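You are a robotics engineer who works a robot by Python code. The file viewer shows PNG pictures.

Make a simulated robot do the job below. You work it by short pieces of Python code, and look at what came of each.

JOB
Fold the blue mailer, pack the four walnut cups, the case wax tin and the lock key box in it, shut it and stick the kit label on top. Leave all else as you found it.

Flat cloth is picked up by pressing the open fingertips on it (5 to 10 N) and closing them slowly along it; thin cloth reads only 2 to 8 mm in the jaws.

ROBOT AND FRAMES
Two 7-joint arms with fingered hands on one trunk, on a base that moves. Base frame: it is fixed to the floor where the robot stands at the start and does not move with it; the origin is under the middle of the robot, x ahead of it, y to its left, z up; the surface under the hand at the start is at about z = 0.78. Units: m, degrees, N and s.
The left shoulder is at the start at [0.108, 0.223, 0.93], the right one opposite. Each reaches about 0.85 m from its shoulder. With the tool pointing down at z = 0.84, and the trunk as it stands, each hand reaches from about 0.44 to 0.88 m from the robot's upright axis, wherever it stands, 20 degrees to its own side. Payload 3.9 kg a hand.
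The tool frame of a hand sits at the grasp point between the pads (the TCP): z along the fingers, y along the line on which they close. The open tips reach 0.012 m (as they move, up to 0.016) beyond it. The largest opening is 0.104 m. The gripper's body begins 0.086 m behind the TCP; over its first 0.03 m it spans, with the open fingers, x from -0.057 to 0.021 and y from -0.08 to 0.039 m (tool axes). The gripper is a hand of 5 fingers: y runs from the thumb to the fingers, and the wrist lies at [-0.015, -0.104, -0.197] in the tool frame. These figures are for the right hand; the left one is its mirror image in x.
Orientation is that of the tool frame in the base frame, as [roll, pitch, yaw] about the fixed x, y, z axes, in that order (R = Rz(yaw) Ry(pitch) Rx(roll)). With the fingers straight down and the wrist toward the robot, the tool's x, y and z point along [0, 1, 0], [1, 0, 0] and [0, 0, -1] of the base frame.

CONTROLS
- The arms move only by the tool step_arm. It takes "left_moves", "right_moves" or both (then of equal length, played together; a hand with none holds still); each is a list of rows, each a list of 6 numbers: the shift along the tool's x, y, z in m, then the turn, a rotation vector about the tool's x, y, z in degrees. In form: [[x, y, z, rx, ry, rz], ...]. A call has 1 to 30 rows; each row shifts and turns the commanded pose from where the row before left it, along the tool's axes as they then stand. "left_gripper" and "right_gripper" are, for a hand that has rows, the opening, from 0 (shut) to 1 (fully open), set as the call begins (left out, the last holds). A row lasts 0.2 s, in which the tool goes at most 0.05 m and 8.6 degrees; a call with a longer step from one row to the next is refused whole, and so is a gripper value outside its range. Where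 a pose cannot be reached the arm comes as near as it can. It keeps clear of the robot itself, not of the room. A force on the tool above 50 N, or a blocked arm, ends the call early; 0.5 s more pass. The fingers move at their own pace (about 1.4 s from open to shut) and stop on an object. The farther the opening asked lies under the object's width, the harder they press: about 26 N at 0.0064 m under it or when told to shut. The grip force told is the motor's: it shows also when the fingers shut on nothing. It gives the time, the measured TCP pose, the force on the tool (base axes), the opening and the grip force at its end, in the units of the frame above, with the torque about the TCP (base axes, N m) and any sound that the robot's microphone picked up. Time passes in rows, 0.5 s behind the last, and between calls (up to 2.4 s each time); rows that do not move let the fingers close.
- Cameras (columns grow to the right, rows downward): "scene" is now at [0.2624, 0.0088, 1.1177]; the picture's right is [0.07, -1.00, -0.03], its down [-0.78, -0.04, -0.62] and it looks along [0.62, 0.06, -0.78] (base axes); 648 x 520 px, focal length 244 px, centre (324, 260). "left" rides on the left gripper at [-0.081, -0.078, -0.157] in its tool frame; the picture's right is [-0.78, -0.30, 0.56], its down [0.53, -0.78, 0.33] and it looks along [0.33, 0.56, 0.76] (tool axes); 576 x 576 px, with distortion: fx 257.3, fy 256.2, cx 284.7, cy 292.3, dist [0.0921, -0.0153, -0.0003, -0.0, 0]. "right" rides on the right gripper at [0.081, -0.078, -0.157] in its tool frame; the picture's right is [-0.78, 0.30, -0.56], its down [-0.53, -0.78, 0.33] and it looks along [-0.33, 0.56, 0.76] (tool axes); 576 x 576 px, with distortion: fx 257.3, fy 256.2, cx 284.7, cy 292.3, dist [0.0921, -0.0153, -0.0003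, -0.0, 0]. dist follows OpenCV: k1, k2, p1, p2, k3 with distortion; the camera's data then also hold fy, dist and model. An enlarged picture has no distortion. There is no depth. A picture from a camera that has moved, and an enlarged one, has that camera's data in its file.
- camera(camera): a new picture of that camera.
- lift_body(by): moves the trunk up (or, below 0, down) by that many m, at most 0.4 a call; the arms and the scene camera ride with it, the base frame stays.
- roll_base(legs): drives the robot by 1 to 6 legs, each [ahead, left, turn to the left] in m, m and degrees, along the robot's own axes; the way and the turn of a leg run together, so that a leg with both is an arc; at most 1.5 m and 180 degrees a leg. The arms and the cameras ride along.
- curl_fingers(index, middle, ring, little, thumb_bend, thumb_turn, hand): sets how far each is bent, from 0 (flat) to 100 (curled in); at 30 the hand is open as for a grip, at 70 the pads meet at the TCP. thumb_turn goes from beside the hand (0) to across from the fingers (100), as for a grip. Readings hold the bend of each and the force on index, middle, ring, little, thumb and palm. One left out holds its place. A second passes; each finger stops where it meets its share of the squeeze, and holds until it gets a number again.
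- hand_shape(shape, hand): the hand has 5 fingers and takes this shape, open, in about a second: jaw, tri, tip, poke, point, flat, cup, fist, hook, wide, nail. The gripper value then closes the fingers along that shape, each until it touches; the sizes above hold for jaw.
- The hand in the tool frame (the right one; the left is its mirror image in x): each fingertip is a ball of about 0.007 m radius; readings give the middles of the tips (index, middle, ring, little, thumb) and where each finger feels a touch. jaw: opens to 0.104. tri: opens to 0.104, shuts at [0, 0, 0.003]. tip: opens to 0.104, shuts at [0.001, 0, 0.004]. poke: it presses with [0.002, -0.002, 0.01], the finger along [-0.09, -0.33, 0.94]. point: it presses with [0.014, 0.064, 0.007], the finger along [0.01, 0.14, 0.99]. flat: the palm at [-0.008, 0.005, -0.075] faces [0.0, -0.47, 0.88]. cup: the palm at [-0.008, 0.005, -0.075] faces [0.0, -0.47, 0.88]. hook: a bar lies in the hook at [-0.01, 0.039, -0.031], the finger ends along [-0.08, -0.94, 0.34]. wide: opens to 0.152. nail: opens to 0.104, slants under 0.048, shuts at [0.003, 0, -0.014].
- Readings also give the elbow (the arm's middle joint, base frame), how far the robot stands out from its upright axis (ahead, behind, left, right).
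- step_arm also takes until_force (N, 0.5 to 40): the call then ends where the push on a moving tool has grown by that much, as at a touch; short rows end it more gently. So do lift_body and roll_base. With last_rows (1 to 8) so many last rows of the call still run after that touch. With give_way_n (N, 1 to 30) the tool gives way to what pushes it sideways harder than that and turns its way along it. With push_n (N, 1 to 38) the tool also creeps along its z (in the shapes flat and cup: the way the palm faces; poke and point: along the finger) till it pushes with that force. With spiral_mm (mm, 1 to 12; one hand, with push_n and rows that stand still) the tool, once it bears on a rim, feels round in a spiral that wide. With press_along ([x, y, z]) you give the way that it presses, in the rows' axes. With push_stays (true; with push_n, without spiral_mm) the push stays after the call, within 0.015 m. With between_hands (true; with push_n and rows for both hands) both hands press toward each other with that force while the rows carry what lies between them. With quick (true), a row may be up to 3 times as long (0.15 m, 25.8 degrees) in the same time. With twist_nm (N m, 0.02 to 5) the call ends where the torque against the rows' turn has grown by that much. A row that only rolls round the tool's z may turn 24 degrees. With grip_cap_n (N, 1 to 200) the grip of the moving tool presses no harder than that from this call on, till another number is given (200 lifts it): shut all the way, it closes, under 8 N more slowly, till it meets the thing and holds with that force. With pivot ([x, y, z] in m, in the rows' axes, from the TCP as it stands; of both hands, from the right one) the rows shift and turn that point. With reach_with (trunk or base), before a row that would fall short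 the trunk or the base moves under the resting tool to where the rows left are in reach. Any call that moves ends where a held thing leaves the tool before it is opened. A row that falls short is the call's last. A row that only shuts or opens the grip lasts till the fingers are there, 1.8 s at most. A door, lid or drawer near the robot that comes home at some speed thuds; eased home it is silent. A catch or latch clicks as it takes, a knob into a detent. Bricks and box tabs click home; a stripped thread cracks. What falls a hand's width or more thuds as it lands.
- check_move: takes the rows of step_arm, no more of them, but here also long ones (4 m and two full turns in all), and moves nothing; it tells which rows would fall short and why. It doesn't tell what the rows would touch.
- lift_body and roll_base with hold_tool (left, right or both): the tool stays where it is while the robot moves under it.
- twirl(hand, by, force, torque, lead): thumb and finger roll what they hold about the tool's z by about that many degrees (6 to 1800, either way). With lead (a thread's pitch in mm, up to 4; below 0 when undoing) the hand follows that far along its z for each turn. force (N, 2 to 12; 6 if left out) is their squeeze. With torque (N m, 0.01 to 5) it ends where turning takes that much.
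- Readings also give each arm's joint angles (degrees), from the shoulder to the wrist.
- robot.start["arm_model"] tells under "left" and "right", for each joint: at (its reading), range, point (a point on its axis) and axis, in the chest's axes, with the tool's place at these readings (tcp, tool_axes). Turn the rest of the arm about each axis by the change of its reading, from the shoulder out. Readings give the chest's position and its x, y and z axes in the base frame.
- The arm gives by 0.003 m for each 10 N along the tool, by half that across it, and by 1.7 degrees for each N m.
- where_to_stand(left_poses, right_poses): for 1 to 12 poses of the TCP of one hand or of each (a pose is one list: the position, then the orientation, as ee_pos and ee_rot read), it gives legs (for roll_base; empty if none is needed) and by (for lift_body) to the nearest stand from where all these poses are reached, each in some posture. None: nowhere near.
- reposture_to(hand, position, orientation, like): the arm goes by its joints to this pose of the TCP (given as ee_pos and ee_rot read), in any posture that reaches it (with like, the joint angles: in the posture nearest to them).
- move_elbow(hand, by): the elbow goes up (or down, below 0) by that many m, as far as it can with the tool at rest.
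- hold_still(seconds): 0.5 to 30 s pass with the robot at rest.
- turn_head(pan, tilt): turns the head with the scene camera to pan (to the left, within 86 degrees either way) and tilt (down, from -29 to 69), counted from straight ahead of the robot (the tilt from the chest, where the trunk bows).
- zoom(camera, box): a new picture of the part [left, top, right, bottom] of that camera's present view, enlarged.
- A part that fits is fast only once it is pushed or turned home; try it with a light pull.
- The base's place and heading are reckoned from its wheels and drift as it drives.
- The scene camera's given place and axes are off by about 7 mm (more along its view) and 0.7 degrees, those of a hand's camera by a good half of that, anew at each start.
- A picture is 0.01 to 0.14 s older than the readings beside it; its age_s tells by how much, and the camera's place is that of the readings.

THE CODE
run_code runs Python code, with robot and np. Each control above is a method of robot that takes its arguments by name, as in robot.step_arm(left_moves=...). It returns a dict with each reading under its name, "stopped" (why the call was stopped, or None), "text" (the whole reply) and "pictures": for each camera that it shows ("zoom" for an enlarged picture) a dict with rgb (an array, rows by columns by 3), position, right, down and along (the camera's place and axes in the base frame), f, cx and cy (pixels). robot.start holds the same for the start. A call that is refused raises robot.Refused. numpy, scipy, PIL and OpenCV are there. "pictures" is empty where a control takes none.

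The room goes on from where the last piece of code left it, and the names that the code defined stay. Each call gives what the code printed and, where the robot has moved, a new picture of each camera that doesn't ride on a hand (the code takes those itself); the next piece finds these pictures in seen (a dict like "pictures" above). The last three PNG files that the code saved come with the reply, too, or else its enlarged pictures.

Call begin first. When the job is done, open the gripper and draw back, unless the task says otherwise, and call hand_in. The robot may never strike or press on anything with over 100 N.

Request:
begin()

```text
The code runs in /workdir/runs/start0.
t: 0.0
left_ee_pos: [0.5332, 0.3305, 0.9704]
left_ee_rot: [-179.9, 0.2, 90.0]
left_wrist_force: [0.8, 0.4, -0.3]
left_torque: [0.01, -0.01, 0.01]
left_grip_width: 0.104
left_finger_force: 0.1
left_shape: jaw
left_bend: [30.0, 30.0, 30.0, 30.0, 30.0, 97.0]
left_finger forces: [0.0, 0.0, 0.0, 0.0, 0.0, 0.1]
left_fingertips: [[-0.0059, 0.0587, 0.0032], [0.0109, 0.0591, 0.004], [0.0284, 0.0601, -0.0004], [0.0432, 0.0573, -0.0198], [0.0003, -0.0586, 0.0017]]
left_joint angles: [104.6, 54.3, -31.6, 105.0, 71.0, -115.4, 34.1]
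left_elbow: [0.3061, 0.4831, 0.9268]
right_ee_pos: [0.434, -0.0456, 0.9791]
right_ee_rot: [-179.9, 0.1, 90.1]
right_wrist_force: [-0.3, 0.4, -1.0]
right_torque: [0.0, 0.02, -0.02]
right_grip_width: 0.1034
right_finger_force: 0.1
right_shape: jaw
right_bend: [30.0, 30.0, 30.0, 30.0, 30.0, 97.0]
right_finger forces: [0.0, 0.0, 0.0, 0.0, 0.1, 0.0]
right_fingertips: [[0.0057, 0.0583, 0.0032], [-0.0112, 0.0591, 0.0039], [-0.0279, 0.0596, -0.0003], [-0.0433, 0.0569, -0.0195], [0.0001, -0.0587, 0.0022]]
right_joint angles: [133.9, 23.0, -62.3, 116.0, -91.9, 115.3, -90.5]
right_elbow: [0.3853, -0.3383, 1.0626]
trunk travel left (down, up): [-0.075, 0.316]
robot x, y, heading: [-0.0026, -0.0008, 0.1]
stands out: [0.608, 0.452, 0.564, 0.405]
chest position: [0.0743, 0.0017, 0.9419]
chest axes: [[0.9374, -0.0004, -0.3482], [0.0, 1.0, -0.0012], [0.3482, 0.0011, 0.9374]]
head pan, tilt: [4.4, 31.4]
at 0 s; pictures: scene
```

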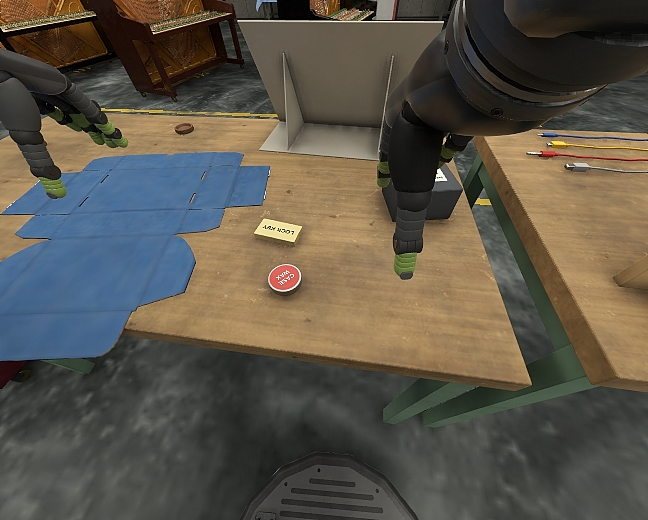

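```python
from PIL import Image
import json
print(robot.start.keys())
print(robot.start['text'] if 'text' in robot.start else '')
print(robot.start['arm_model'])
def save(p,name):
    Image.fromarray(p['rgb']).save(name)
for c in ['left','right']:
    r=robot.camera(camera=c)
    p=r['pictures'][c]
    print({k:v for k,v in p.items() if k!='rgb'})
    save(p,c+'.png')
```

```text
dict_keys(['stopped', 'text', 't', 'left_ee_pos', 'left_ee_rot', 'left_wrist_force', 'left_torque', 'left_grip_width', 'left_finger_force', 'left_shape', 'left_bend', 'left_finger forces', 'left_fingertips', 'left_joint angles', 'left_elbow', 'right_ee_pos', 'right_ee_rot', 'right_wrist_force', 'right_torque', 'right_grip_width', 'right_finger_force', 'right_shape', 'right_bend', 'right_finger forces', 'right_fingertips', 'right_joint angles', 'right_elbow', 'trunk travel left (down, up)', 'robot x, y, heading', 'stands out', 'chest position', 'chest axes', 'head pan, tilt', 'pictures', 'arm_model'])
t: 0.0
left_ee_pos: [0.5332, 0.3305, 0.9704]
left_ee_rot: [-179.9, 0.2, 90.0]
left_wrist_force: [0.8, 0.4, -0.3]
left_torque: [0.01, -0.01, 0.01]
left_grip_width: 0.104
left_finger_force: 0.1
left_shape: jaw
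left_bend: [30.0, 30.0, 30.0, 30.0, 30.0, 97.0]
left_finger forces: [0.0, 0.0, 0.0, 0.0, 0.0, 0.1]
left_fingertips: [[-0.0059, 0.0587, 0.0032], [0.0109, 0.0591, 0.004], [0.0284, 0.0601, -0.0004], [0.0432, 0.0573, -0.0198], [0.0003, -0.0586, 0.0017]]
left_joint angles: [104.6, 54.3, -31.6, 105.0, 71.0, -115.4, 34.1]
left_elbow: [0.3061, 0.4831, 0.9268]
right_ee_pos: [0.434, -0.0456, 0.9791]
right_ee_rot: [-179.9, 0.1, 90.1]
right_wrist_force: [-0.3, 0.4, -1.0]
right_torque: [0.0, 0.02, -0.02]
right_grip_width: 0.1034
right_finger_force: 0.1
right_shape: jaw
right_bend: [30.0, 30.0, 30.0, 30.0, 30.0, 97.0]
right_finger forces: [0.0, 0.0, 0.0, 0.0, 0.1, 0.0]
right_fingertips: [[0.0057, 0.0583, 0.0032], [-0.0112, 0.0591, 0.0039], [-0.0279, 0.0596, -0.0003], [-0.0433, 0.0569, -0.0195], [0.0001, -0.0587, 0.0022]]
right_joint angles: [133.9, 23.0, -62.3, 116.0, -91.9, 115.3, -90.5]
right_elbow: [0.3853, -0.3383, 1.0626]
trunk travel left (down, up): [-0.075, 0.316]
robot x, y, heading: [-0.0026, -0.0008, 0.1]
stands out: [0.608, 0.452, 0.564, 0.405]
chest position: [0.0743, 0.0017, 0.9419]
chest axes: [[0.9374, -0.0004, -0.3482], [0.0, 1.0, -0.0012], [0.3482, 0.0011, 0.9374]]
head pan, tilt: [4.4, 31.4]
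{'left': {'at': [104.63, 54.34, -31.63, 105.03, 71.0, -115.37, 34.05], 'range': [[-66.0, 170.0], [-23.0, 147.0], [-147.0, 147.0], [2.0, 144.0], [-164.0, 164.0], [-115.0, 115.0], [-172.0, 172.0]], 'point': [[0.0369, 0.1524, 0.0001], [0.0369, 0.2219, 0.0002], [0.0923, 0.3018, 0.0149], [0.2253, 0.482, 0.0679], [0.2413, 0.4471, 0.1589], [0.2499, 0.3428, 0.336], [0.2962, 0.3429, 0.3064]], 'axis': [[0.0004, -1.0, -0.0011], [-0.2555, -0.0012, 0.9668], [-0.5632, -0.8126, -0.1499], [0.8031, -0.4956, -0.3308], [-0.0419, 0.5069, -0.861], [-0.3006, -0.8282, -0.473], [-0.843, -0.0012, 0.5379]], 'slides': [False, False, False, False, False, False, False], 'tcp': [0.4167, 0.3281, 0.1877], 'tool_axes': [[-0.0007, 1.0, 0.0011], [0.9369, 0.0003, 0.3496], [0.3496, 0.0013, -0.9369]]}, 'right': {'at': [133.87, 23.03, -62.31, 115.99, -91.87, 115.32, -90.5], 'range': [[-66.0, 170.0], [-23.0, 147.0], [-147.0, 147.0], [2.0, 144.0], [-164.0, 164.0], [-115.0, 115.0], [-172.0, 172.0]], 'point': [[0.0371, -0.1547, -0.0003], [0.0371, -0.2242, -0.0004], [0.1021, -0.2627, 0.0625], [0.2524, -0.3362, 0.2206], [0.2291, -0.2487, 0.2601], [0.1557, -0.0629, 0.309], [0.2021, -0.0629, 0.2794]], 'axis': [[0.0004, -1.0, -0.0011], [0.6952, 0.0011, -0.7188], [0.6616, -0.3917, 0.6394], [-0.7461, -0.4286, 0.5096], [-0.3568, 0.9035, 0.2375], [-0.5375, 0.0093, -0.8432], [0.8432, 0.001, -0.5375]], 'slides': [False, False, False, False, False, False, False], 'tcp': [0.3226, -0.0477, 0.1608], 'tool_axes': [[-0.0006, 1.0, 0.001], [0.9368, 0.0002, 0.3499], [0.3499, 0.0011, -0.9368]]}}
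{'position': array([0.4556, 0.2483, 1.1286]), 'right': array([-0.2965, -0.7765, -0.556 ]), 'down': array([-0.7773,  0.5344, -0.3319]), 'along': array([ 0.5548,  0.3338, -0.7621]), 'f': 257.3, 'cx': 284.7, 'cy': 292.3, 'fy': 256.2, 'dist': array([ 0.0921, -0.0153, -0.0003, -0.    ,  0.    ]), 'model': 'radial', 'age_s': 0.016}
{'position': array([0.3546, 0.0354, 1.136 ]), 'right': array([ 0.2972, -0.775 ,  0.5576]), 'down': array([-0.7762, -0.5363, -0.3316]), 'along': array([ 0.556 , -0.3343, -0.761 ]), 'f': 257.3, 'cx': 284.7, 'cy': 292.3, 'fy': 256.2, 'dist': array([ 0.0921, -0.0153, -0.0003, -0.    ,  0.    ]), 'model': 'radial', 'age_s': 0.033}
at 0 s; pictures: left.png, right.png
```

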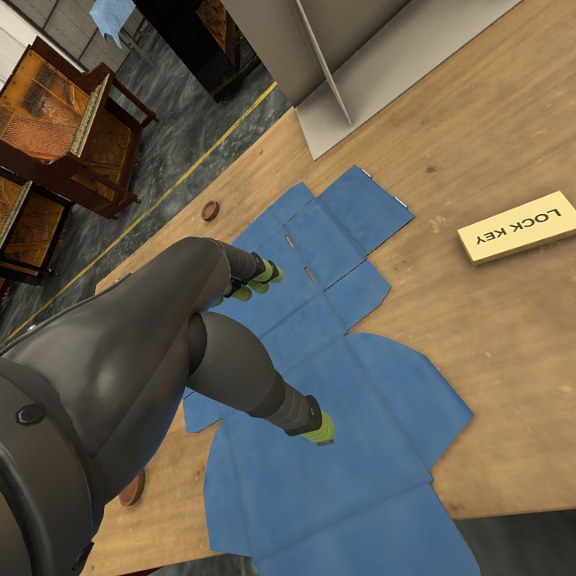

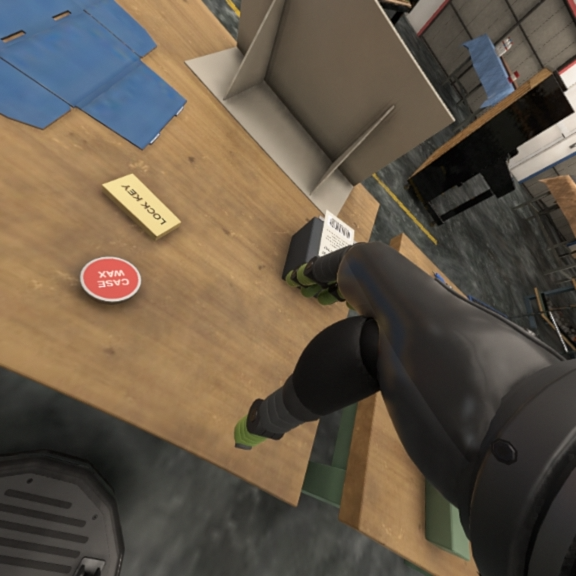

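```python
ims=[]
for pan,tilt in [(45,35),(80,15),(-45,20)]:
    r=robot.turn_head(pan=pan,tilt=tilt)
    print(r['pictures'].keys())
    p=robot.camera(camera='scene')['pictures']['scene']
    print({k:v for k,v in p.items() if k!='rgb'})
    save(p,f'h_{pan}.png')
```

```text
dict_keys([])
{'position': array([0.2325, 0.0685, 1.1222]), 'right': array([ 0.6637, -0.7065, -0.2457]), 'down': array([-0.6654, -0.4076, -0.6254]), 'along': array([ 0.3417,  0.5785, -0.7406]), 'f': 244.3, 'cx': 324.0, 'cy': 260.0, 'age_s': 0.052}
dict_keys([])
{'position': array([0.1985, 0.1012, 1.172 ]), 'right': array([ 0.9231, -0.1749, -0.3426]), 'down': array([-0.3785, -0.2544, -0.8899]), 'along': array([ 0.0684,  0.9512, -0.301 ]), 'f': 244.3, 'cx': 324.0, 'cy': 260.0, 'age_s': 0.025}
dict_keys([])
{'position': array([ 0.2458, -0.0698,  1.1452]), 'right': array([-0.6618, -0.7079,  0.2467]), 'down': array([-0.5534,  0.2394, -0.7978]), 'along': array([ 0.5058, -0.6645, -0.5502]), 'f': 244.3, 'cx': 324.0, 'cy': 260.0, 'age_s': 0.035}
at 5 s; pictures: scene, h_45.png, h_80.png, h_-45.png
```

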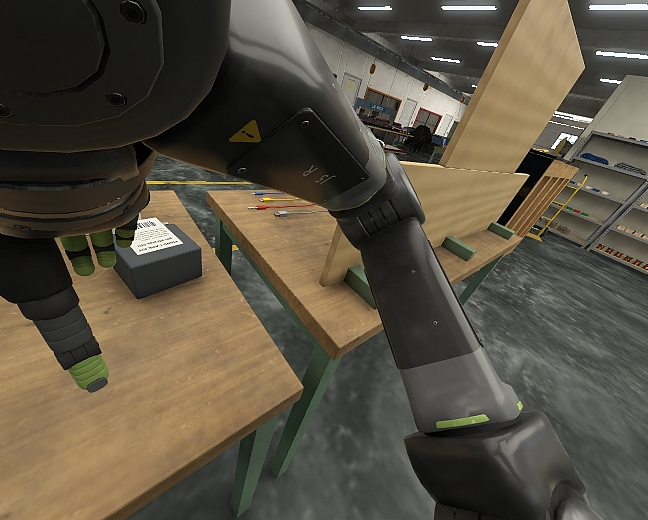

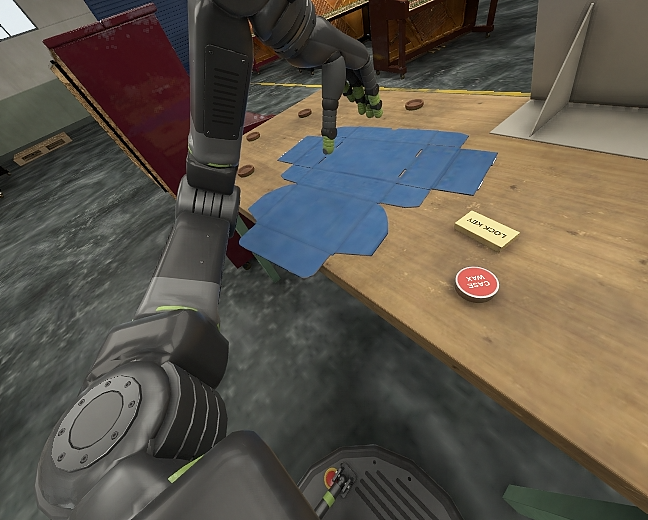

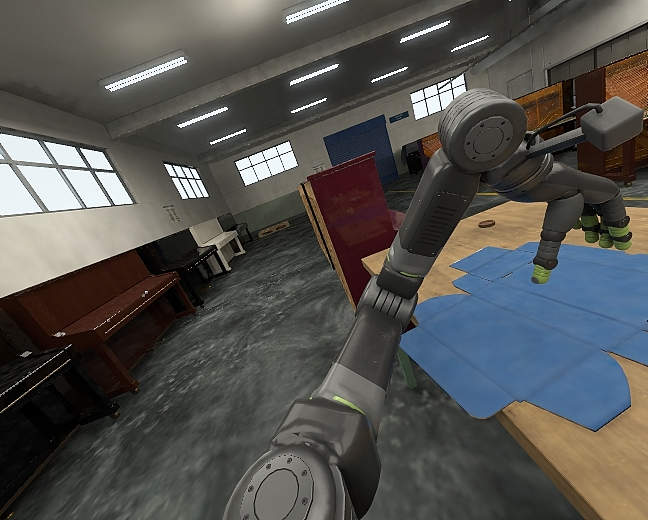

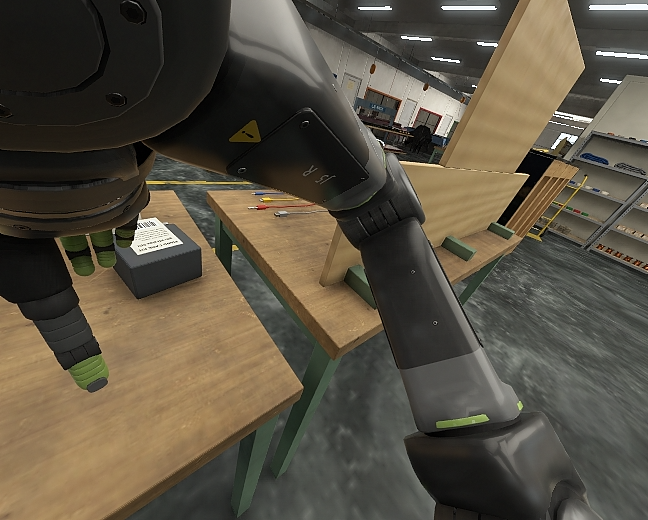

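```python
from scipy.spatial.transform import Rotation as Rot
import cv2
S={}
def upd(r):
    global S
    if 't' in r: S.update({k:v for k,v in r.items() if k not in('pictures',)})
    return r
def brief(r,hands=('left','right')):
    upd(r)
    print('t',r.get('t'),'stopped:',r.get('stopped'))
    for h in hands:
        print(' ',h,'pos',r[h+'_ee_pos'],'rot',r[h+'_ee_rot'],'F',r[h+'_wrist_force'],'w',r[h+'_grip_width'],'gf',r[h+'_finger_force'])
r=robot.lift_body(by=0.30)
print(r['text'])
r=robot.turn_head(pan=30,tilt=55)
print(r['text'])
```

```text
t: 9.5
left_ee_pos: [0.532, 0.3307, 1.2693]
left_ee_rot: [-179.9, 0.1, 90.0]
left_wrist_force: [0.6, -0.3, 0.4]
left_torque: [-0.02, 0.0, -0.02]
left_grip_width: 0.104
left_finger_force: 0.1
left_shape: jaw
left_bend: [30.0, 30.0, 30.0, 30.0, 30.0, 97.0]
left_finger forces: [0.0, 0.0, 0.1, 0.0, 0.1, 0.0]
left_fingertips: [[-0.0059, 0.0587, 0.0032], [0.0109, 0.0591, 0.004], [0.0284, 0.0601, -0.0004], [0.0432, 0.0573, -0.0198], [0.0003, -0.0586, 0.0017]]
left_joint angles: [80.0, 43.1, -31.1, 88.6, 55.1, -108.2, 22.2]
left_elbow: [0.2566, 0.4396, 1.2364]
right_ee_pos: [0.4346, -0.0449, 1.2777]
right_ee_rot: [180.0, 0.0, 90.2]
right_wrist_force: [-0.5, 0.1, -1.3]
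right_torque: [-0.01, -0.01, 0.03]
right_grip_width: 0.1034
right_finger_force: 0.2
right_shape: jaw
right_bend: [30.0, 30.0, 30.0, 30.0, 30.0, 97.0]
right_finger forces: [0.0, 0.0, 0.0, 0.0, 0.1, 0.0]
right_fingertips: [[0.0057, 0.0583, 0.0032], [-0.0112, 0.0591, 0.0039], [-0.0279, 0.0596, -0.0003], [-0.0433, 0.0569, -0.0195], [0.0001, -0.0587, 0.0022]]
right_joint angles: [111.2, 25.3, -74.3, 105.2, -101.9, 101.8, -103.4]
right_elbow: [0.2935, -0.3486, 1.3793]
trunk travel left (down, up): [-0.375, 0.016]
robot x, y, heading: [-0.0026, -0.0008, 0.1]
stands out: [0.608, 0.313, 0.519, 0.411]
chest position: [-0.0257, 0.0017, 1.2609]
chest axes: [[1.0, 0.0, -0.0033], [0.0, 1.0, -0.001], [0.0033, 0.001, 1.0]]
head pan, tilt: [-44.9, 19.9]
t: 11.3
left_ee_pos: [0.5318, 0.3309, 1.2696]
left_ee_rot: [-179.9, 0.1, 90.0]
left_wrist_force: [0.2, -0.1, 0.5]
left_torque: [0.0, -0.01, 0.02]
left_grip_width: 0.104
left_finger_force: 0.1
left_shape: jaw
left_bend: [30.0, 30.0, 30.0, 30.0, 30.0, 97.0]
left_finger forces: [0.0, 0.1, 0.0, 0.1, 0.1, 0.1]
left_fingertips: [[-0.0059, 0.0587, 0.0032], [0.0109, 0.0591, 0.004], [0.0284, 0.0601, -0.0004], [0.0432, 0.0573, -0.0198], [0.0003, -0.0586, 0.0017]]
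left_joint angles: [80.2, 43.0, -31.1, 88.5, 55.1, -108.3, 22.2]
left_elbow: [0.2566, 0.4396, 1.2364]
right_ee_pos: [0.4347, -0.0448, 1.2787]
right_ee_rot: [179.9, -0.1, 90.1]
right_wrist_force: [-0.2, 1.2, 0.0]
right_torque: [0.01, 0.02, 0.0]
right_grip_width: 0.1034
right_finger_force: 0.0
right_shape: jaw
right_bend: [30.0, 30.0, 30.0, 30.0, 30.0, 97.0]
right_finger forces: [0.0, 0.0, 0.0, 0.0, 0.0, 0.0]
right_fingertips: [[0.0057, 0.0583, 0.0032], [-0.0112, 0.0591, 0.0039], [-0.0279, 0.0596, -0.0003], [-0.0433, 0.0569, -0.0195], [0.0001, -0.0587, 0.0022]]
right_joint angles: [111.3, 25.3, -74.3, 105.1, -101.9, 101.8, -103.4]
right_elbow: [0.2935, -0.3486, 1.3793]
trunk travel left (down, up): [-0.375, 0.016]
robot x, y, heading: [-0.0026, -0.0008, 0.1]
stands out: [0.608, 0.313, 0.518, 0.411]
chest position: [-0.0258, 0.0018, 1.2609]
chest axes: [[1.0, 0.0, -0.0032], [0.0, 1.0, -0.001], [0.0032, 0.001, 1.0]]
head pan, tilt: [29.9, 55.0]
at 11 s; pictures: scene
```

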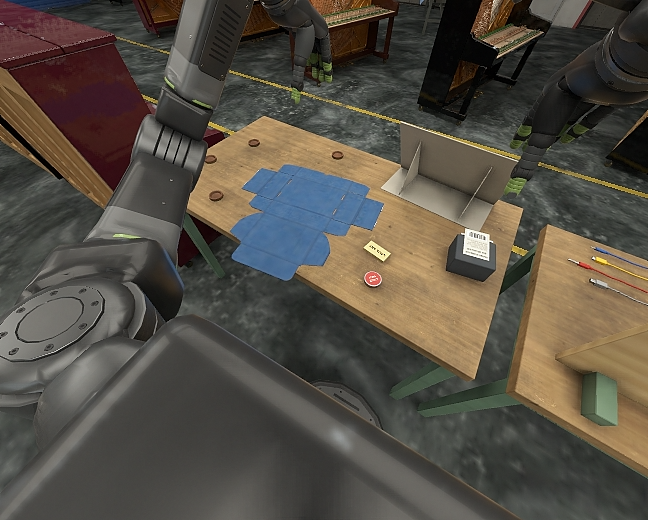

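```python
def ray(p,u,v):
    f=p['f']; fy=p.get('fy',f)
    if 'dist' in p and p['dist'] is not None:
        K=np.array([[f,0,p['cx']],[0,fy,p['cy']],[0,0,1.]])
        x,y=cv2.undistortPoints(np.array([[[u,v]]],float),K,np.array(p['dist'],float))[0,0]
    else:
        x=(u-p['cx'])/f; y=(v-p['cy'])/fy
    d=np.array(p['along'])+x*np.array(p['right'])+y*np.array(p['down'])
    return np.array(p['position'],float),d/np.linalg.norm(d)
def onz(p,u,v,z=0.78):
    o,d=ray(p,u,v); return o+d*(z-o[2])/d[2]
def proj(p,P):
    P=np.atleast_2d(P)-np.array(p['position'])
    c=np.stack([P@np.array(p['right']),P@np.array(p['down']),P@np.array(p['along'])],1)
    x=c[:,0]/c[:,2];y=c[:,1]/c[:,2]
    if 'dist' in p and p['dist'] is not None:
        k=p['dist'];r2=x*x+y*y;s=1+k[0]*r2+k[1]*r2*r2+k[4]*r2**3
        x,y=x*s+2*k[2]*x*y+k[3]*(r2+2*x*x),y*s+k[2]*(r2+2*y*y)+2*k[3]*x*y
    return np.stack([p['cx']+p['f']*x,p['cy']+p.get('fy',p['f'])*y],1)
def ortho(p,x0,x1,y0,y1,z=0.78,res=0.001,grid=0.05):
    # image: up = +x, left = +y
    xs=np.arange(x1,x0,-res); ys=np.arange(y1,y0,-res)
    X,Y=np.meshgrid(xs,ys,indexing='ij')
    uv=proj(p,np.stack([X.ravel(),Y.ravel(),np.full(X.size,z)],1)).astype(np.float32)
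    im=cv2.remap(p['rgb'],uv[:,0].reshape(X.shape),uv[:,1].reshape(X.shape),cv2.INTER_CUBIC)
    im=np.ascontiguousarray(im)
    if grid:
        for x in np.arange(np.ceil(x0/grid)*grid,x1,grid):
            r=int(round((x1-x)/res)); cv2.line(im,(0,r),(12,r),(255,255,0),1); cv2.putText(im,f'{x:.2f}',(14,r+4),0,0.35,(255,255,0),1)
            for y in np.arange(np.ceil(y0/grid)*grid,y1,grid):
                c=int(round((y1-y)/res)); cv2.circle(im,(c,r),1,(255,255,0),-1)
        for y in np.arange(np.ceil(y0/grid)*grid,y1,grid):
            c=int(round((y1-y)/res)); cv2.line(im,(c,0),(c,12),(255,255,0),1); cv2.putText(im,f'{y:.2f}',(c-14,24),0,0.35,(255,255,0),1)
    return im
def zoom(cam,box,name=None):
    p=robot.zoom(camera=cam,box=[int(b) for b in box])['pictures']['zoom']
    if name: save(p,name)
    return p
z1=zoom('scene',[190,110,410,290],'z1.png')
print(z1['rgb'].shape,{k:v for k,v in z1.items() if k!='rgb'})
z2=zoom('scene',[430,215,520,290],'z2.png')
Image.fromarray(ortho(seen['scene'],0.2,1.15,-0.35,1.15,res=0.0015,grid=0.1)).save('o.png')
```

```text
(520, 648, 3) {'position': array([0.0599, 0.0398, 1.4552]), 'right': array([ 4.978e-01, -8.673e-01, -7.000e-04]), 'down': array([-0.7119, -0.4082, -0.5715]), 'along': array([ 0.4954,  0.285 , -0.8206]), 'f': 705.8, 'cx': 393.3, 'cy': 433.3, 'age_s': 0.039}
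at 11 s; pictures: z1.png, z2.png, o.png
```

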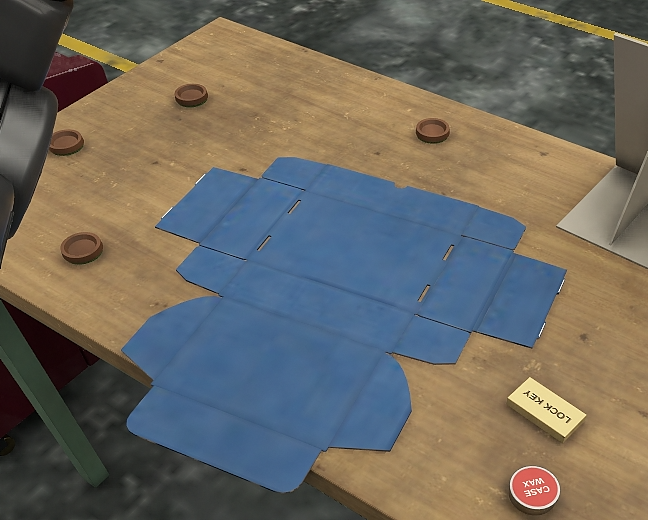

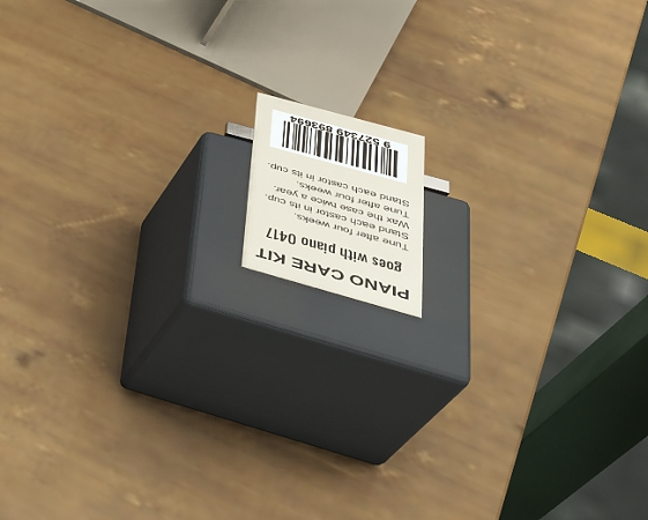

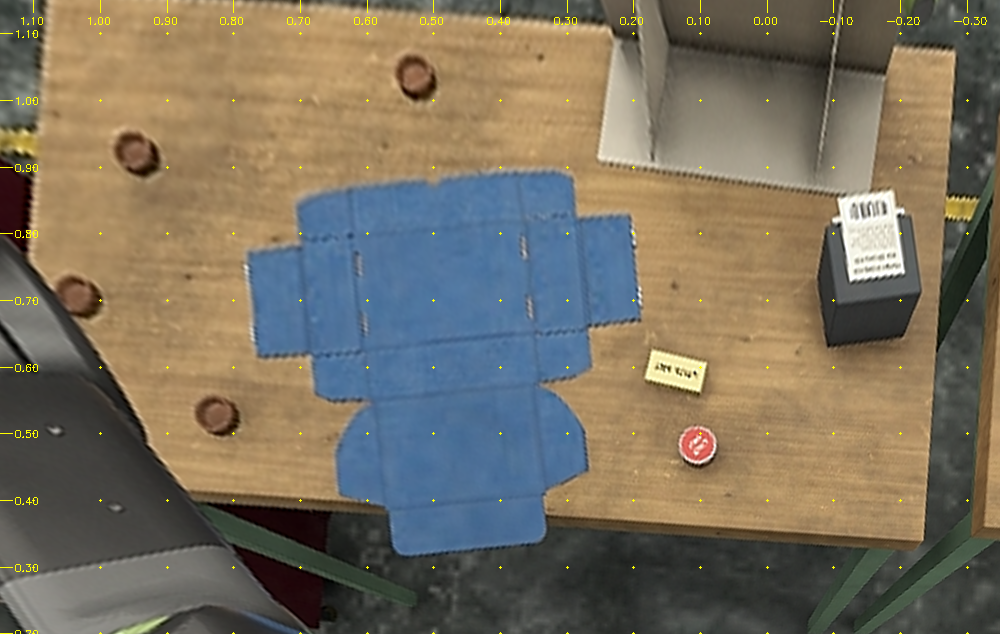

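```python
P0=seen['scene']
pans={}
for pan in [85,45,0,-45,-85]:
    upd(robot.turn_head(pan=pan,tilt=20))
    pans[pan]=robot.camera(camera='scene')['pictures']['scene']
Image.fromarray(np.hstack([pans[85]['rgb'],pans[45]['rgb']])).save('a.png')
Image.fromarray(pans[0]['rgb']).save('b.png')
Image.fromarray(np.hstack([pans[-45]['rgb'],pans[-85]['rgb']])).save('c.png')
```

```text
at 19 s; pictures: scene, a.png, b.png, c.png
```

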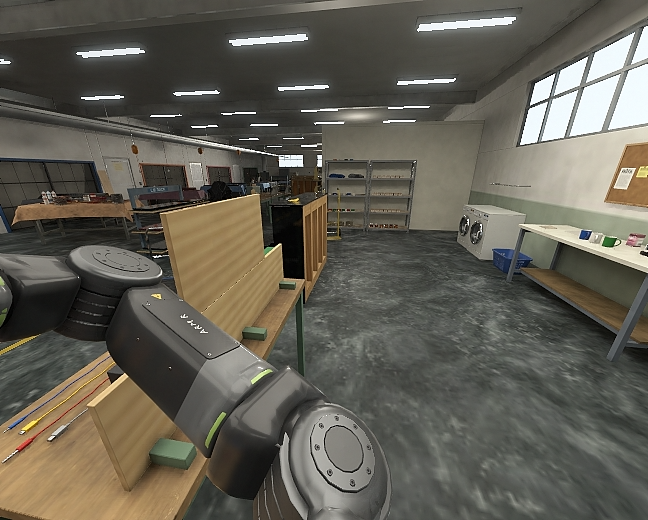

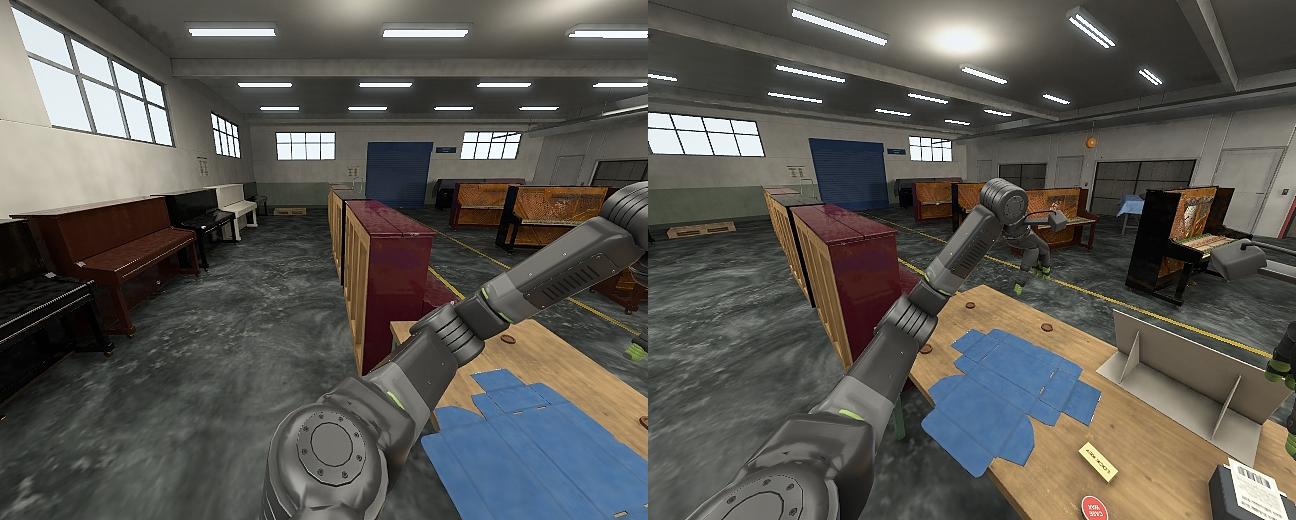

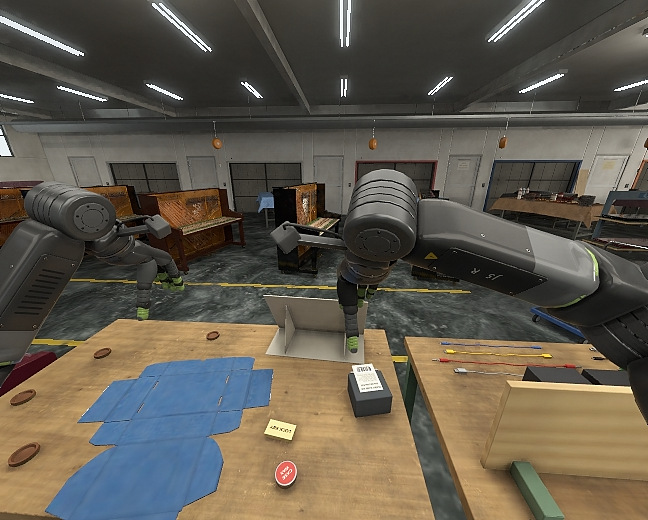

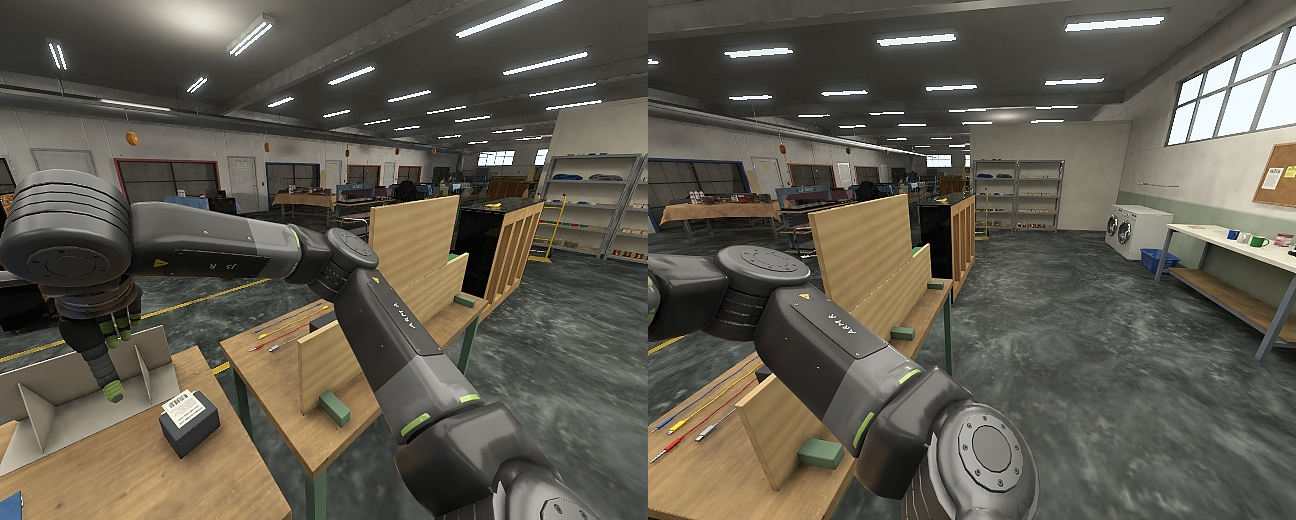

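```python
r=robot.roll_base(legs=[[-0.03,0.46,0]])
brief(r); print(r['robot x, y, heading'],r['stands out'])
upd(robot.turn_head(pan=0,tilt=50))
P1=robot.camera(camera='scene')['pictures']['scene']
z1=zoom('scene',[200,130,450,330],'z1.png')
Image.fromarray(ortho(P1,0.28,0.95,0.1,0.9,res=0.0008,grid=0.05)).save('o.png')
```

```text
t 22.2 stopped: None
  left pos [0.4982, 0.7883, 1.2712] rot [-179.9, -0.2, 90.0] F [-0.1, -0.7, -0.4] w 0.104 gf 0.0
  right pos [0.4023, 0.412, 1.2788] rot [179.9, -0.1, 90.0] F [0.1, 0.2, 0.8] w 0.1034 gf 0.1
[-0.0329, 0.4581, 0.1] [0.609, 0.313, 0.516, 0.415]
at 24 s; pictures: scene, z1.png, o.png
```

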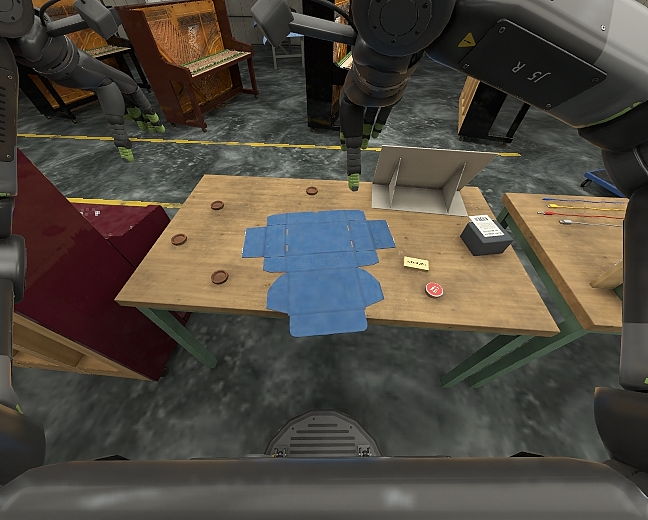

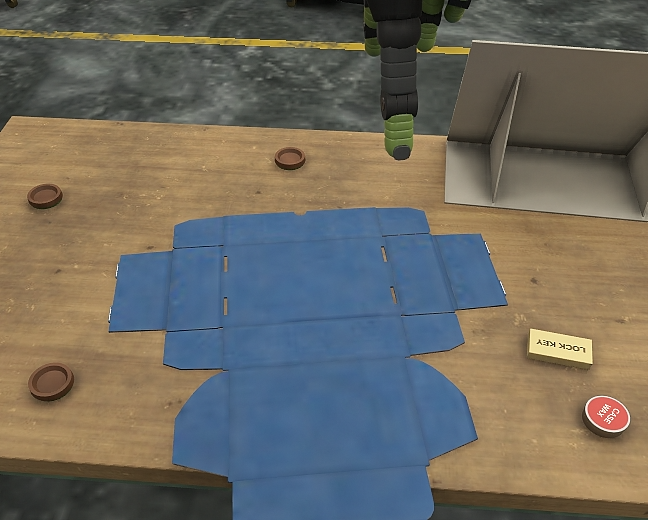

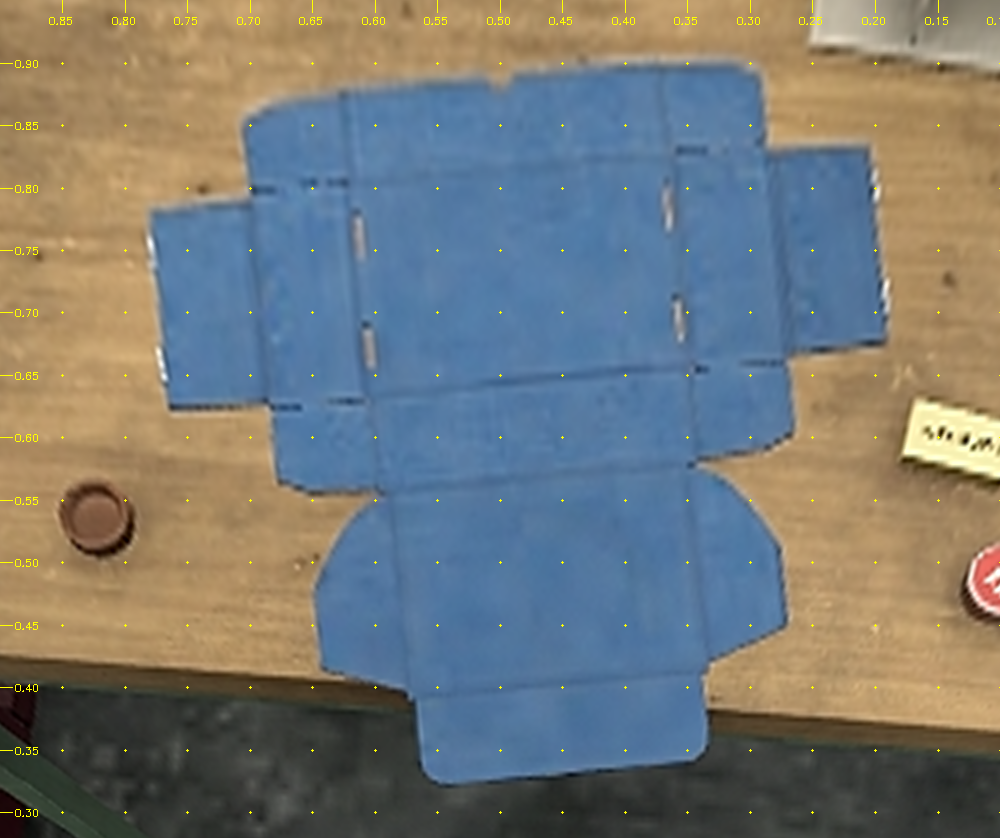

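```python
def Rof(rot): return Rot.from_euler('xyz',rot,degrees=True).as_matrix()
def eul(R): return Rot.from_matrix(R).as_euler('xyz',degrees=True)
def pose(h): return np.array(S[h+'_ee_pos'],float),Rof(S[h+'_ee_rot'])
def unit(v): v=np.array(v,float); return v/np.linalg.norm(v)
def frame(z,y):
    z=unit(z); y=np.array(y,float); y=unit(y-z*(y@z)); return np.stack([np.cross(y,z),y,z],1)
def rotv(axis,deg): return Rot.from_rotvec(unit(axis)*np.radians(deg)).as_matrix()
RD=frame([0,0,-1],[1,0,0])
def Rz(d): return rotv([0,0,1],d)
def interp(p0,R0,p1,R1,n):
    rv=Rot.from_matrix(R0.T@R1).as_rotvec()
    return [(p0+(p1-p0)*k/n,R0@Rot.from_rotvec(rv*k/n).as_matrix()) for k in range(1,n+1)]
def nsteps(p0,R0,p1,R1,v,w):
    return max(1,int(np.ceil(max(np.linalg.norm(p1-p0)/v,np.degrees(Rot.from_matrix(R0.T@R1).magnitude())/w))))
def torows(p0,R0,path):
    rows=[]
    for p,R in path:
        rows.append([float(a) for a in list(R0.T@(p-p0))+list(np.degrees(Rot.from_matrix(R0.T@R).as_rotvec()))]); p0,R0=p,R
    return rows
def densify(h,wps,v=0.03,w=7,start=None):
    p0,R0=start if start is not None else pose(h); out=[]
    for p,R in wps:
        p=p0 if p is None else np.array(p,float); R=R0 if R is None else R
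        out+=interp(p0,R0,p,R,nsteps(p0,R0,p,R,v,w)); p0,R0=p,R
    return out
LAST={}
def play(paths,quiet=False,grip=None,**kw):
    # paths: {hand:[(p,R)...]} dense
    n=max(len(v) for v in paths.values())
    rows={}
    for h,pa in paths.items():
        rr=torows(*pose(h),pa); rows[h]=rr+[[0.]*6]*(n-len(rr))
    r=None
    for i in range(0,n,30):
        a={h+'_moves':rr[i:i+30] for h,rr in rows.items()}
        if grip and i==0: a.update({h+'_gripper':g for h,g in grip.items()})
        r=upd(robot.step_arm(**a,**kw)); LAST['r']=r
        if r['stopped']: break
    if not quiet or r['stopped']:
        for h,pa in paths.items():
            p,R=pose(h); e=p-pa[-1][0]; ea=np.degrees(Rot.from_matrix(R.T@pa[-1][1]).magnitude())
            print(f"{h} t={r['t']} pos={r[h+'_ee_pos']} rot={r[h+'_ee_rot']} err={np.round(e*1000,1)}mm {ea:.1f}deg F={r[h+'_wrist_force']} w={r[h+'_grip_width']} ff={r[h+'_finger forces']} stop={r['stopped']}")
    extra=[l for l in r['text'].split('\n') if l and not l.startswith(('t:','left_','right_','trunk travel','robot x','stands out','chest ','head pan'))]
    if extra: print('  NOTE:',extra)
    return r
def go(h,p=None,R=None,v=0.03,w=7,g=None,**kw):
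    return play({h:densify(h,[(p,R)],v,w)},grip=None if g is None else {h:g},**kw)
def via(h,wps,v=0.03,w=7,g=None,**kw):
    return play({h:densify(h,wps,v,w)},grip=None if g is None else {h:g},**kw)
def go2(L,Rr,v=0.03,w=7,**kw):
    t={'left':L,'right':Rr}; st={h:pose(h) for h in t}
    t={h:(st[h][0] if t[h][0] is None else np.array(t[h][0],float), st[h][1] if t[h][1] is None else t[h][1]) for h in t}
    n=max(nsteps(*st[h],*t[h],v,w) for h in t)
    return play({h:interp(*st[h],*t[h],n) for h in t},**kw)
def chk(h,wps):
    p0,R0=pose(h); path=[]
    pp,RR=p0,R0
    for p,R in wps:
        pp=pp if p is None else np.array(p,float); RR=RR if R is None else R; path.append((pp,RR))
    r=robot.check_move(**{h+'_moves':torows(p0,R0,path)}); print(r['text']); return r
def cam(c='scene',name=None):
    p=robot.camera(camera=c)['pictures'][c]
    if name: save(p,name)
    return p
def zoomat(c,P,half,name=None):
    p=cam(c); u,v=proj(p,np.array(P,float))[0]; H,W=p['rgb'].shape[:2]
    hw=half; hh=half*H/W
    u=min(max(u,hw),W-hw); v=min(max(v,hh),H-hh)
    return zoom(c,[u-hw,v-hh,u+hw,v+hh],name)
# kinematics
AM=robot.start['arm_model']
def fk(h,q,chest=None):
    m=AM[h]; Rm=np.eye(3); t=np.zeros(3); pts=[];axs=[]
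    for i in range(7):
        a=np.array(m['axis'][i]);c=np.array(m['point'][i])
        pts.append(Rm@c+t);axs.append(Rm@a)
        Ri=rotv(a,q[i]-m['at'][i]); t=Rm@(c-Ri@c)+t; Rm=Rm@Ri
    p=Rm@np.array(m['tcp'])+t; R=Rm@np.array(m['tool_axes']).T
    cp,cR=chest if chest is not None else (np.array(S['chest position']),np.array(S['chest axes']).T)
    return cp+cR@p,cR@R,[cp+cR@x for x in pts],[cR@x for x in axs]
for h in ('left','right'):
    p,R,pts,_=fk(h,S[h+'_joint angles']); print(p,eul(R),pose(h)[0],pts[3],S[h+'_elbow'])
go2(([0.42,0.80,1.27],RD),([0.42,0.12,1.27],RD))
r=robot.lift_body(by=-0.25); brief(r); print(r['chest position'],r['chest axes'],r['stands out'])
upd(robot.turn_head(pan=0,tilt=30))
zoomat('scene',[0.74,0.24,0.78],54,'z1.png')
zoomat('scene',[0.72,0.73,0.78],54,'z2.png')
zoomat('scene',[0.50,0.32,0.78],70,'z3.png')
```

```text
[0.49388736 0.78986813 1.27177307] [ 1.79865184e+02 -1.48264842e-01  9.00307520e+01] [0.4977 0.7909 1.2702] [0.22067051 0.8999287  1.23560721] [0.2236, 0.9006, 1.2352]
[0.39755313 0.41404407 1.27966941] [ 1.79742707e+02 -9.51015578e-02  9.00783618e+01] [0.4011 0.4159 1.2798] [0.25687519 0.11480431 1.37610651] [0.2587, 0.1162, 1.3765]
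left t=27.4 pos=[0.4185, 0.799, 1.2733] rot=[-179.9, -0.1, 89.9] err=[-1.5 -1.   3.3]mm 0.2deg F=[-0.2, 0.0, 0.0] w=0.104 ff=[0.0, 0.1, 0.1, 0.0, 0.0, 0.1] stop=None
right t=27.4 pos=[0.4181, 0.117, 1.2708] rot=[179.9, -0.1, 90.1] err=[-1.9 -3.   0.8]mm 0.2deg F=[0.8, 0.0, -0.2] w=0.1034 ff=[0.1, 0.1, 0.1, 0.1, 0.0, 0.1] stop=None
  NOTE: ["left joints allow a turn about the tool's z of: [110.0, -130.0]", "right joints allow a turn about the tool's z of: [130.0, -20.0]"]
t 31.1 stopped: None
  left pos [0.416, 0.7978, 1.0238] rot [179.9, -0.1, 90.2] F [-0.1, 0.0, -0.5] w 0.104 gf 0.1
  right pos [0.4154, 0.1165, 1.0215] rot [179.7, -0.1, 90.0] F [-0.6, 0.8, 0.2] w 0.1034 gf 0.0
[0.0074, 0.4597, 1.0047] [[0.969, 0.0004, -0.2469], [-0.0004, 1.0, 0.0001], [0.2469, 0.0, 0.969]] [0.527, 0.439, 0.588, 0.602]
at 32 s; pictures: scene, z1.png, z2.png, z3.png
```

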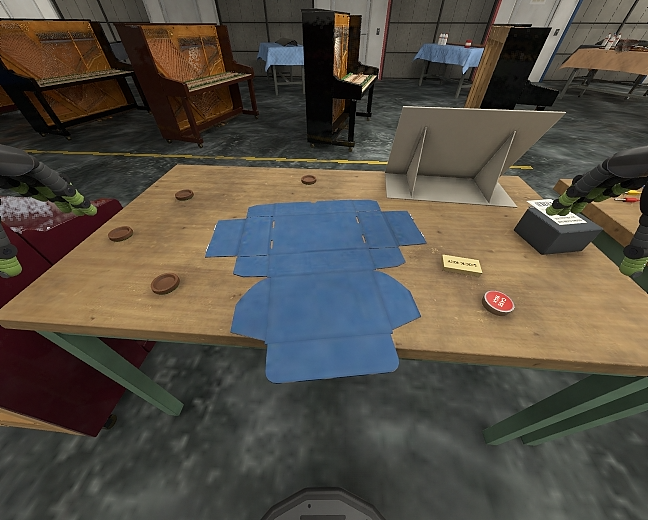

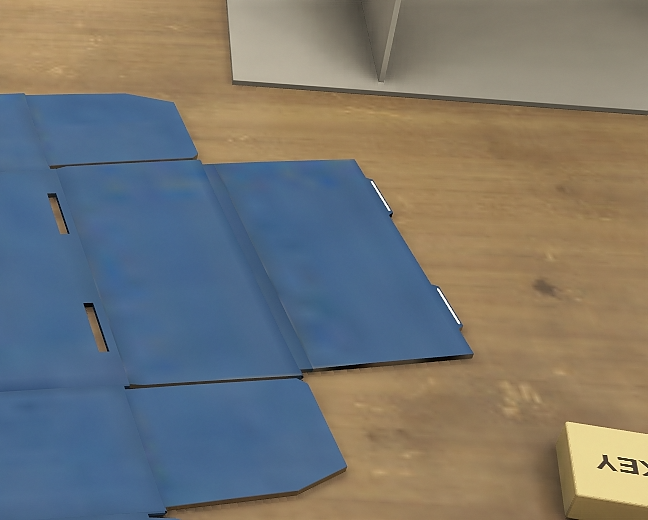

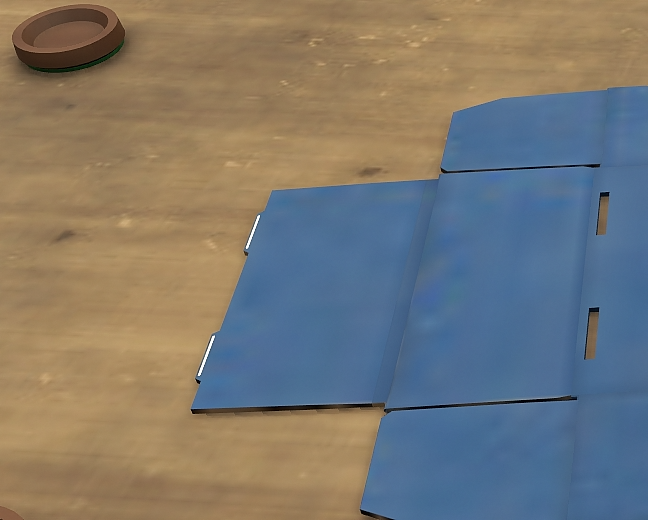

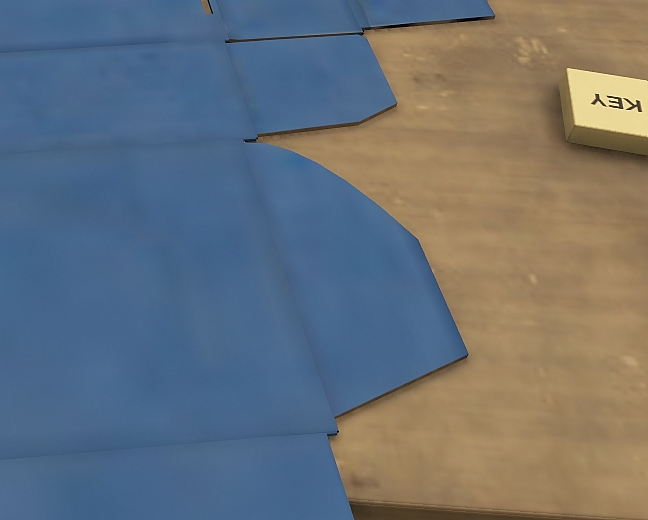

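```python
go('right',[0.50,0.36,1.0],Rz(70)@RD)
ims=[]
def shape(h,s):
    r=upd(robot.hand_shape(shape=s,hand=h)); return r
def hold(h,g=None,n=3,**kw):
    a={h+'_moves':[[0.]*6]*n}
    if g is not None: a[h+'_gripper']=g
    r=upd(robot.step_arm(**a,**kw)); return r
for s,g in [('nail',1.0),('nail',0.45),('nail',0.1),('poke',None),('point',None),('flat',None)]:
    r=shape('right',s)
    if g is not None: r=hold('right',g,8)
    print(s,g,r['right_grip_width'],r['right_bend'],r['right_fingertips'])
    ims.append(zoomat('scene',pose('right')[0]+[0,0,0.04],120)['rgb'])
Image.fromarray(np.vstack([np.hstack(ims[:3]),np.hstack(ims[3:])])).save('a.png')
```

```text
right t=35.0 pos=[0.4776, 0.2899, 1.0051] rot=[-179.9, -0.3, 139.6] err=[-22.4 -70.1   5.1]mm 20.4deg F=[0.2, 0.2, 0.6] w=0.1038 ff=[0.0, 0.0, 0.0, 0.0, 0.0, 0.0] stop=None
  NOTE: ['right hand out of reach, approached as far as the arm can: row 8 (row 8: joint 7 at its end (1 is at the shoulder); short by 0.023 m and 6.0 degrees)', "right joints allow a turn about the tool's z of: [180.0, 0.0]"]
nail 1.0 0.104 [30.0, 93.0, 95.0, 96.0, 30.0, 97.0] [[0.0001, 0.0585, 0.003], [-0.009, -0.0032, -0.0465], [-0.0249, -0.0064, -0.054], [-0.0373, -0.0083, -0.0614], [-0.0003, -0.0603, 0.0019]]
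nail 0.45 0.0466 [60.0, 93.0, 95.0, 96.0, 39.0, 100.0] [[0.0008, 0.0303, -0.0139], [-0.0093, -0.0034, -0.0468], [-0.0249, -0.0064, -0.054], [-0.0361, -0.0078, -0.0627], [0.0012, -0.0308, -0.0143]]
nail 0.1 0.0099 [74.0, 93.0, 95.0, 96.0, 50.0, 100.0] [[0.0023, 0.012, -0.014], [-0.0093, -0.0034, -0.0468], [-0.0249, -0.0064, -0.054], [-0.0369, -0.0081, -0.0614], [0.0037, -0.0129, -0.0152]]
poke None 0.0 [65.0, 92.0, 93.0, 92.0, 100.0, 95.0] [[0.0011, 0.0065, 0.0048], [-0.0092, -0.0036, -0.0454], [-0.0249, -0.0067, -0.053], [-0.038, -0.0094, -0.0546], [0.0097, 0.0001, -0.0392]]
point None 0.0 [27.0, 98.0, 96.0, 96.0, 100.0, 63.0] [[0.0138, 0.0644, -0.0009], [-0.0098, -0.0079, -0.0549], [-0.0248, -0.0111, -0.0577], [-0.0378, -0.0112, -0.0612], [0.0183, 0.0331, -0.0263]]
flat None 0.096 [3.0, 6.0, 4.0, 12.0, 34.0, 21.0] [[0.0125, 0.0941, -0.0217], [-0.0118, 0.0991, -0.0117], [-0.0329, 0.0925, -0.0195], [-0.0571, 0.0681, -0.0288], [0.0414, 0.0562, -0.047]]
at 50 s; pictures: scene, a.png
```

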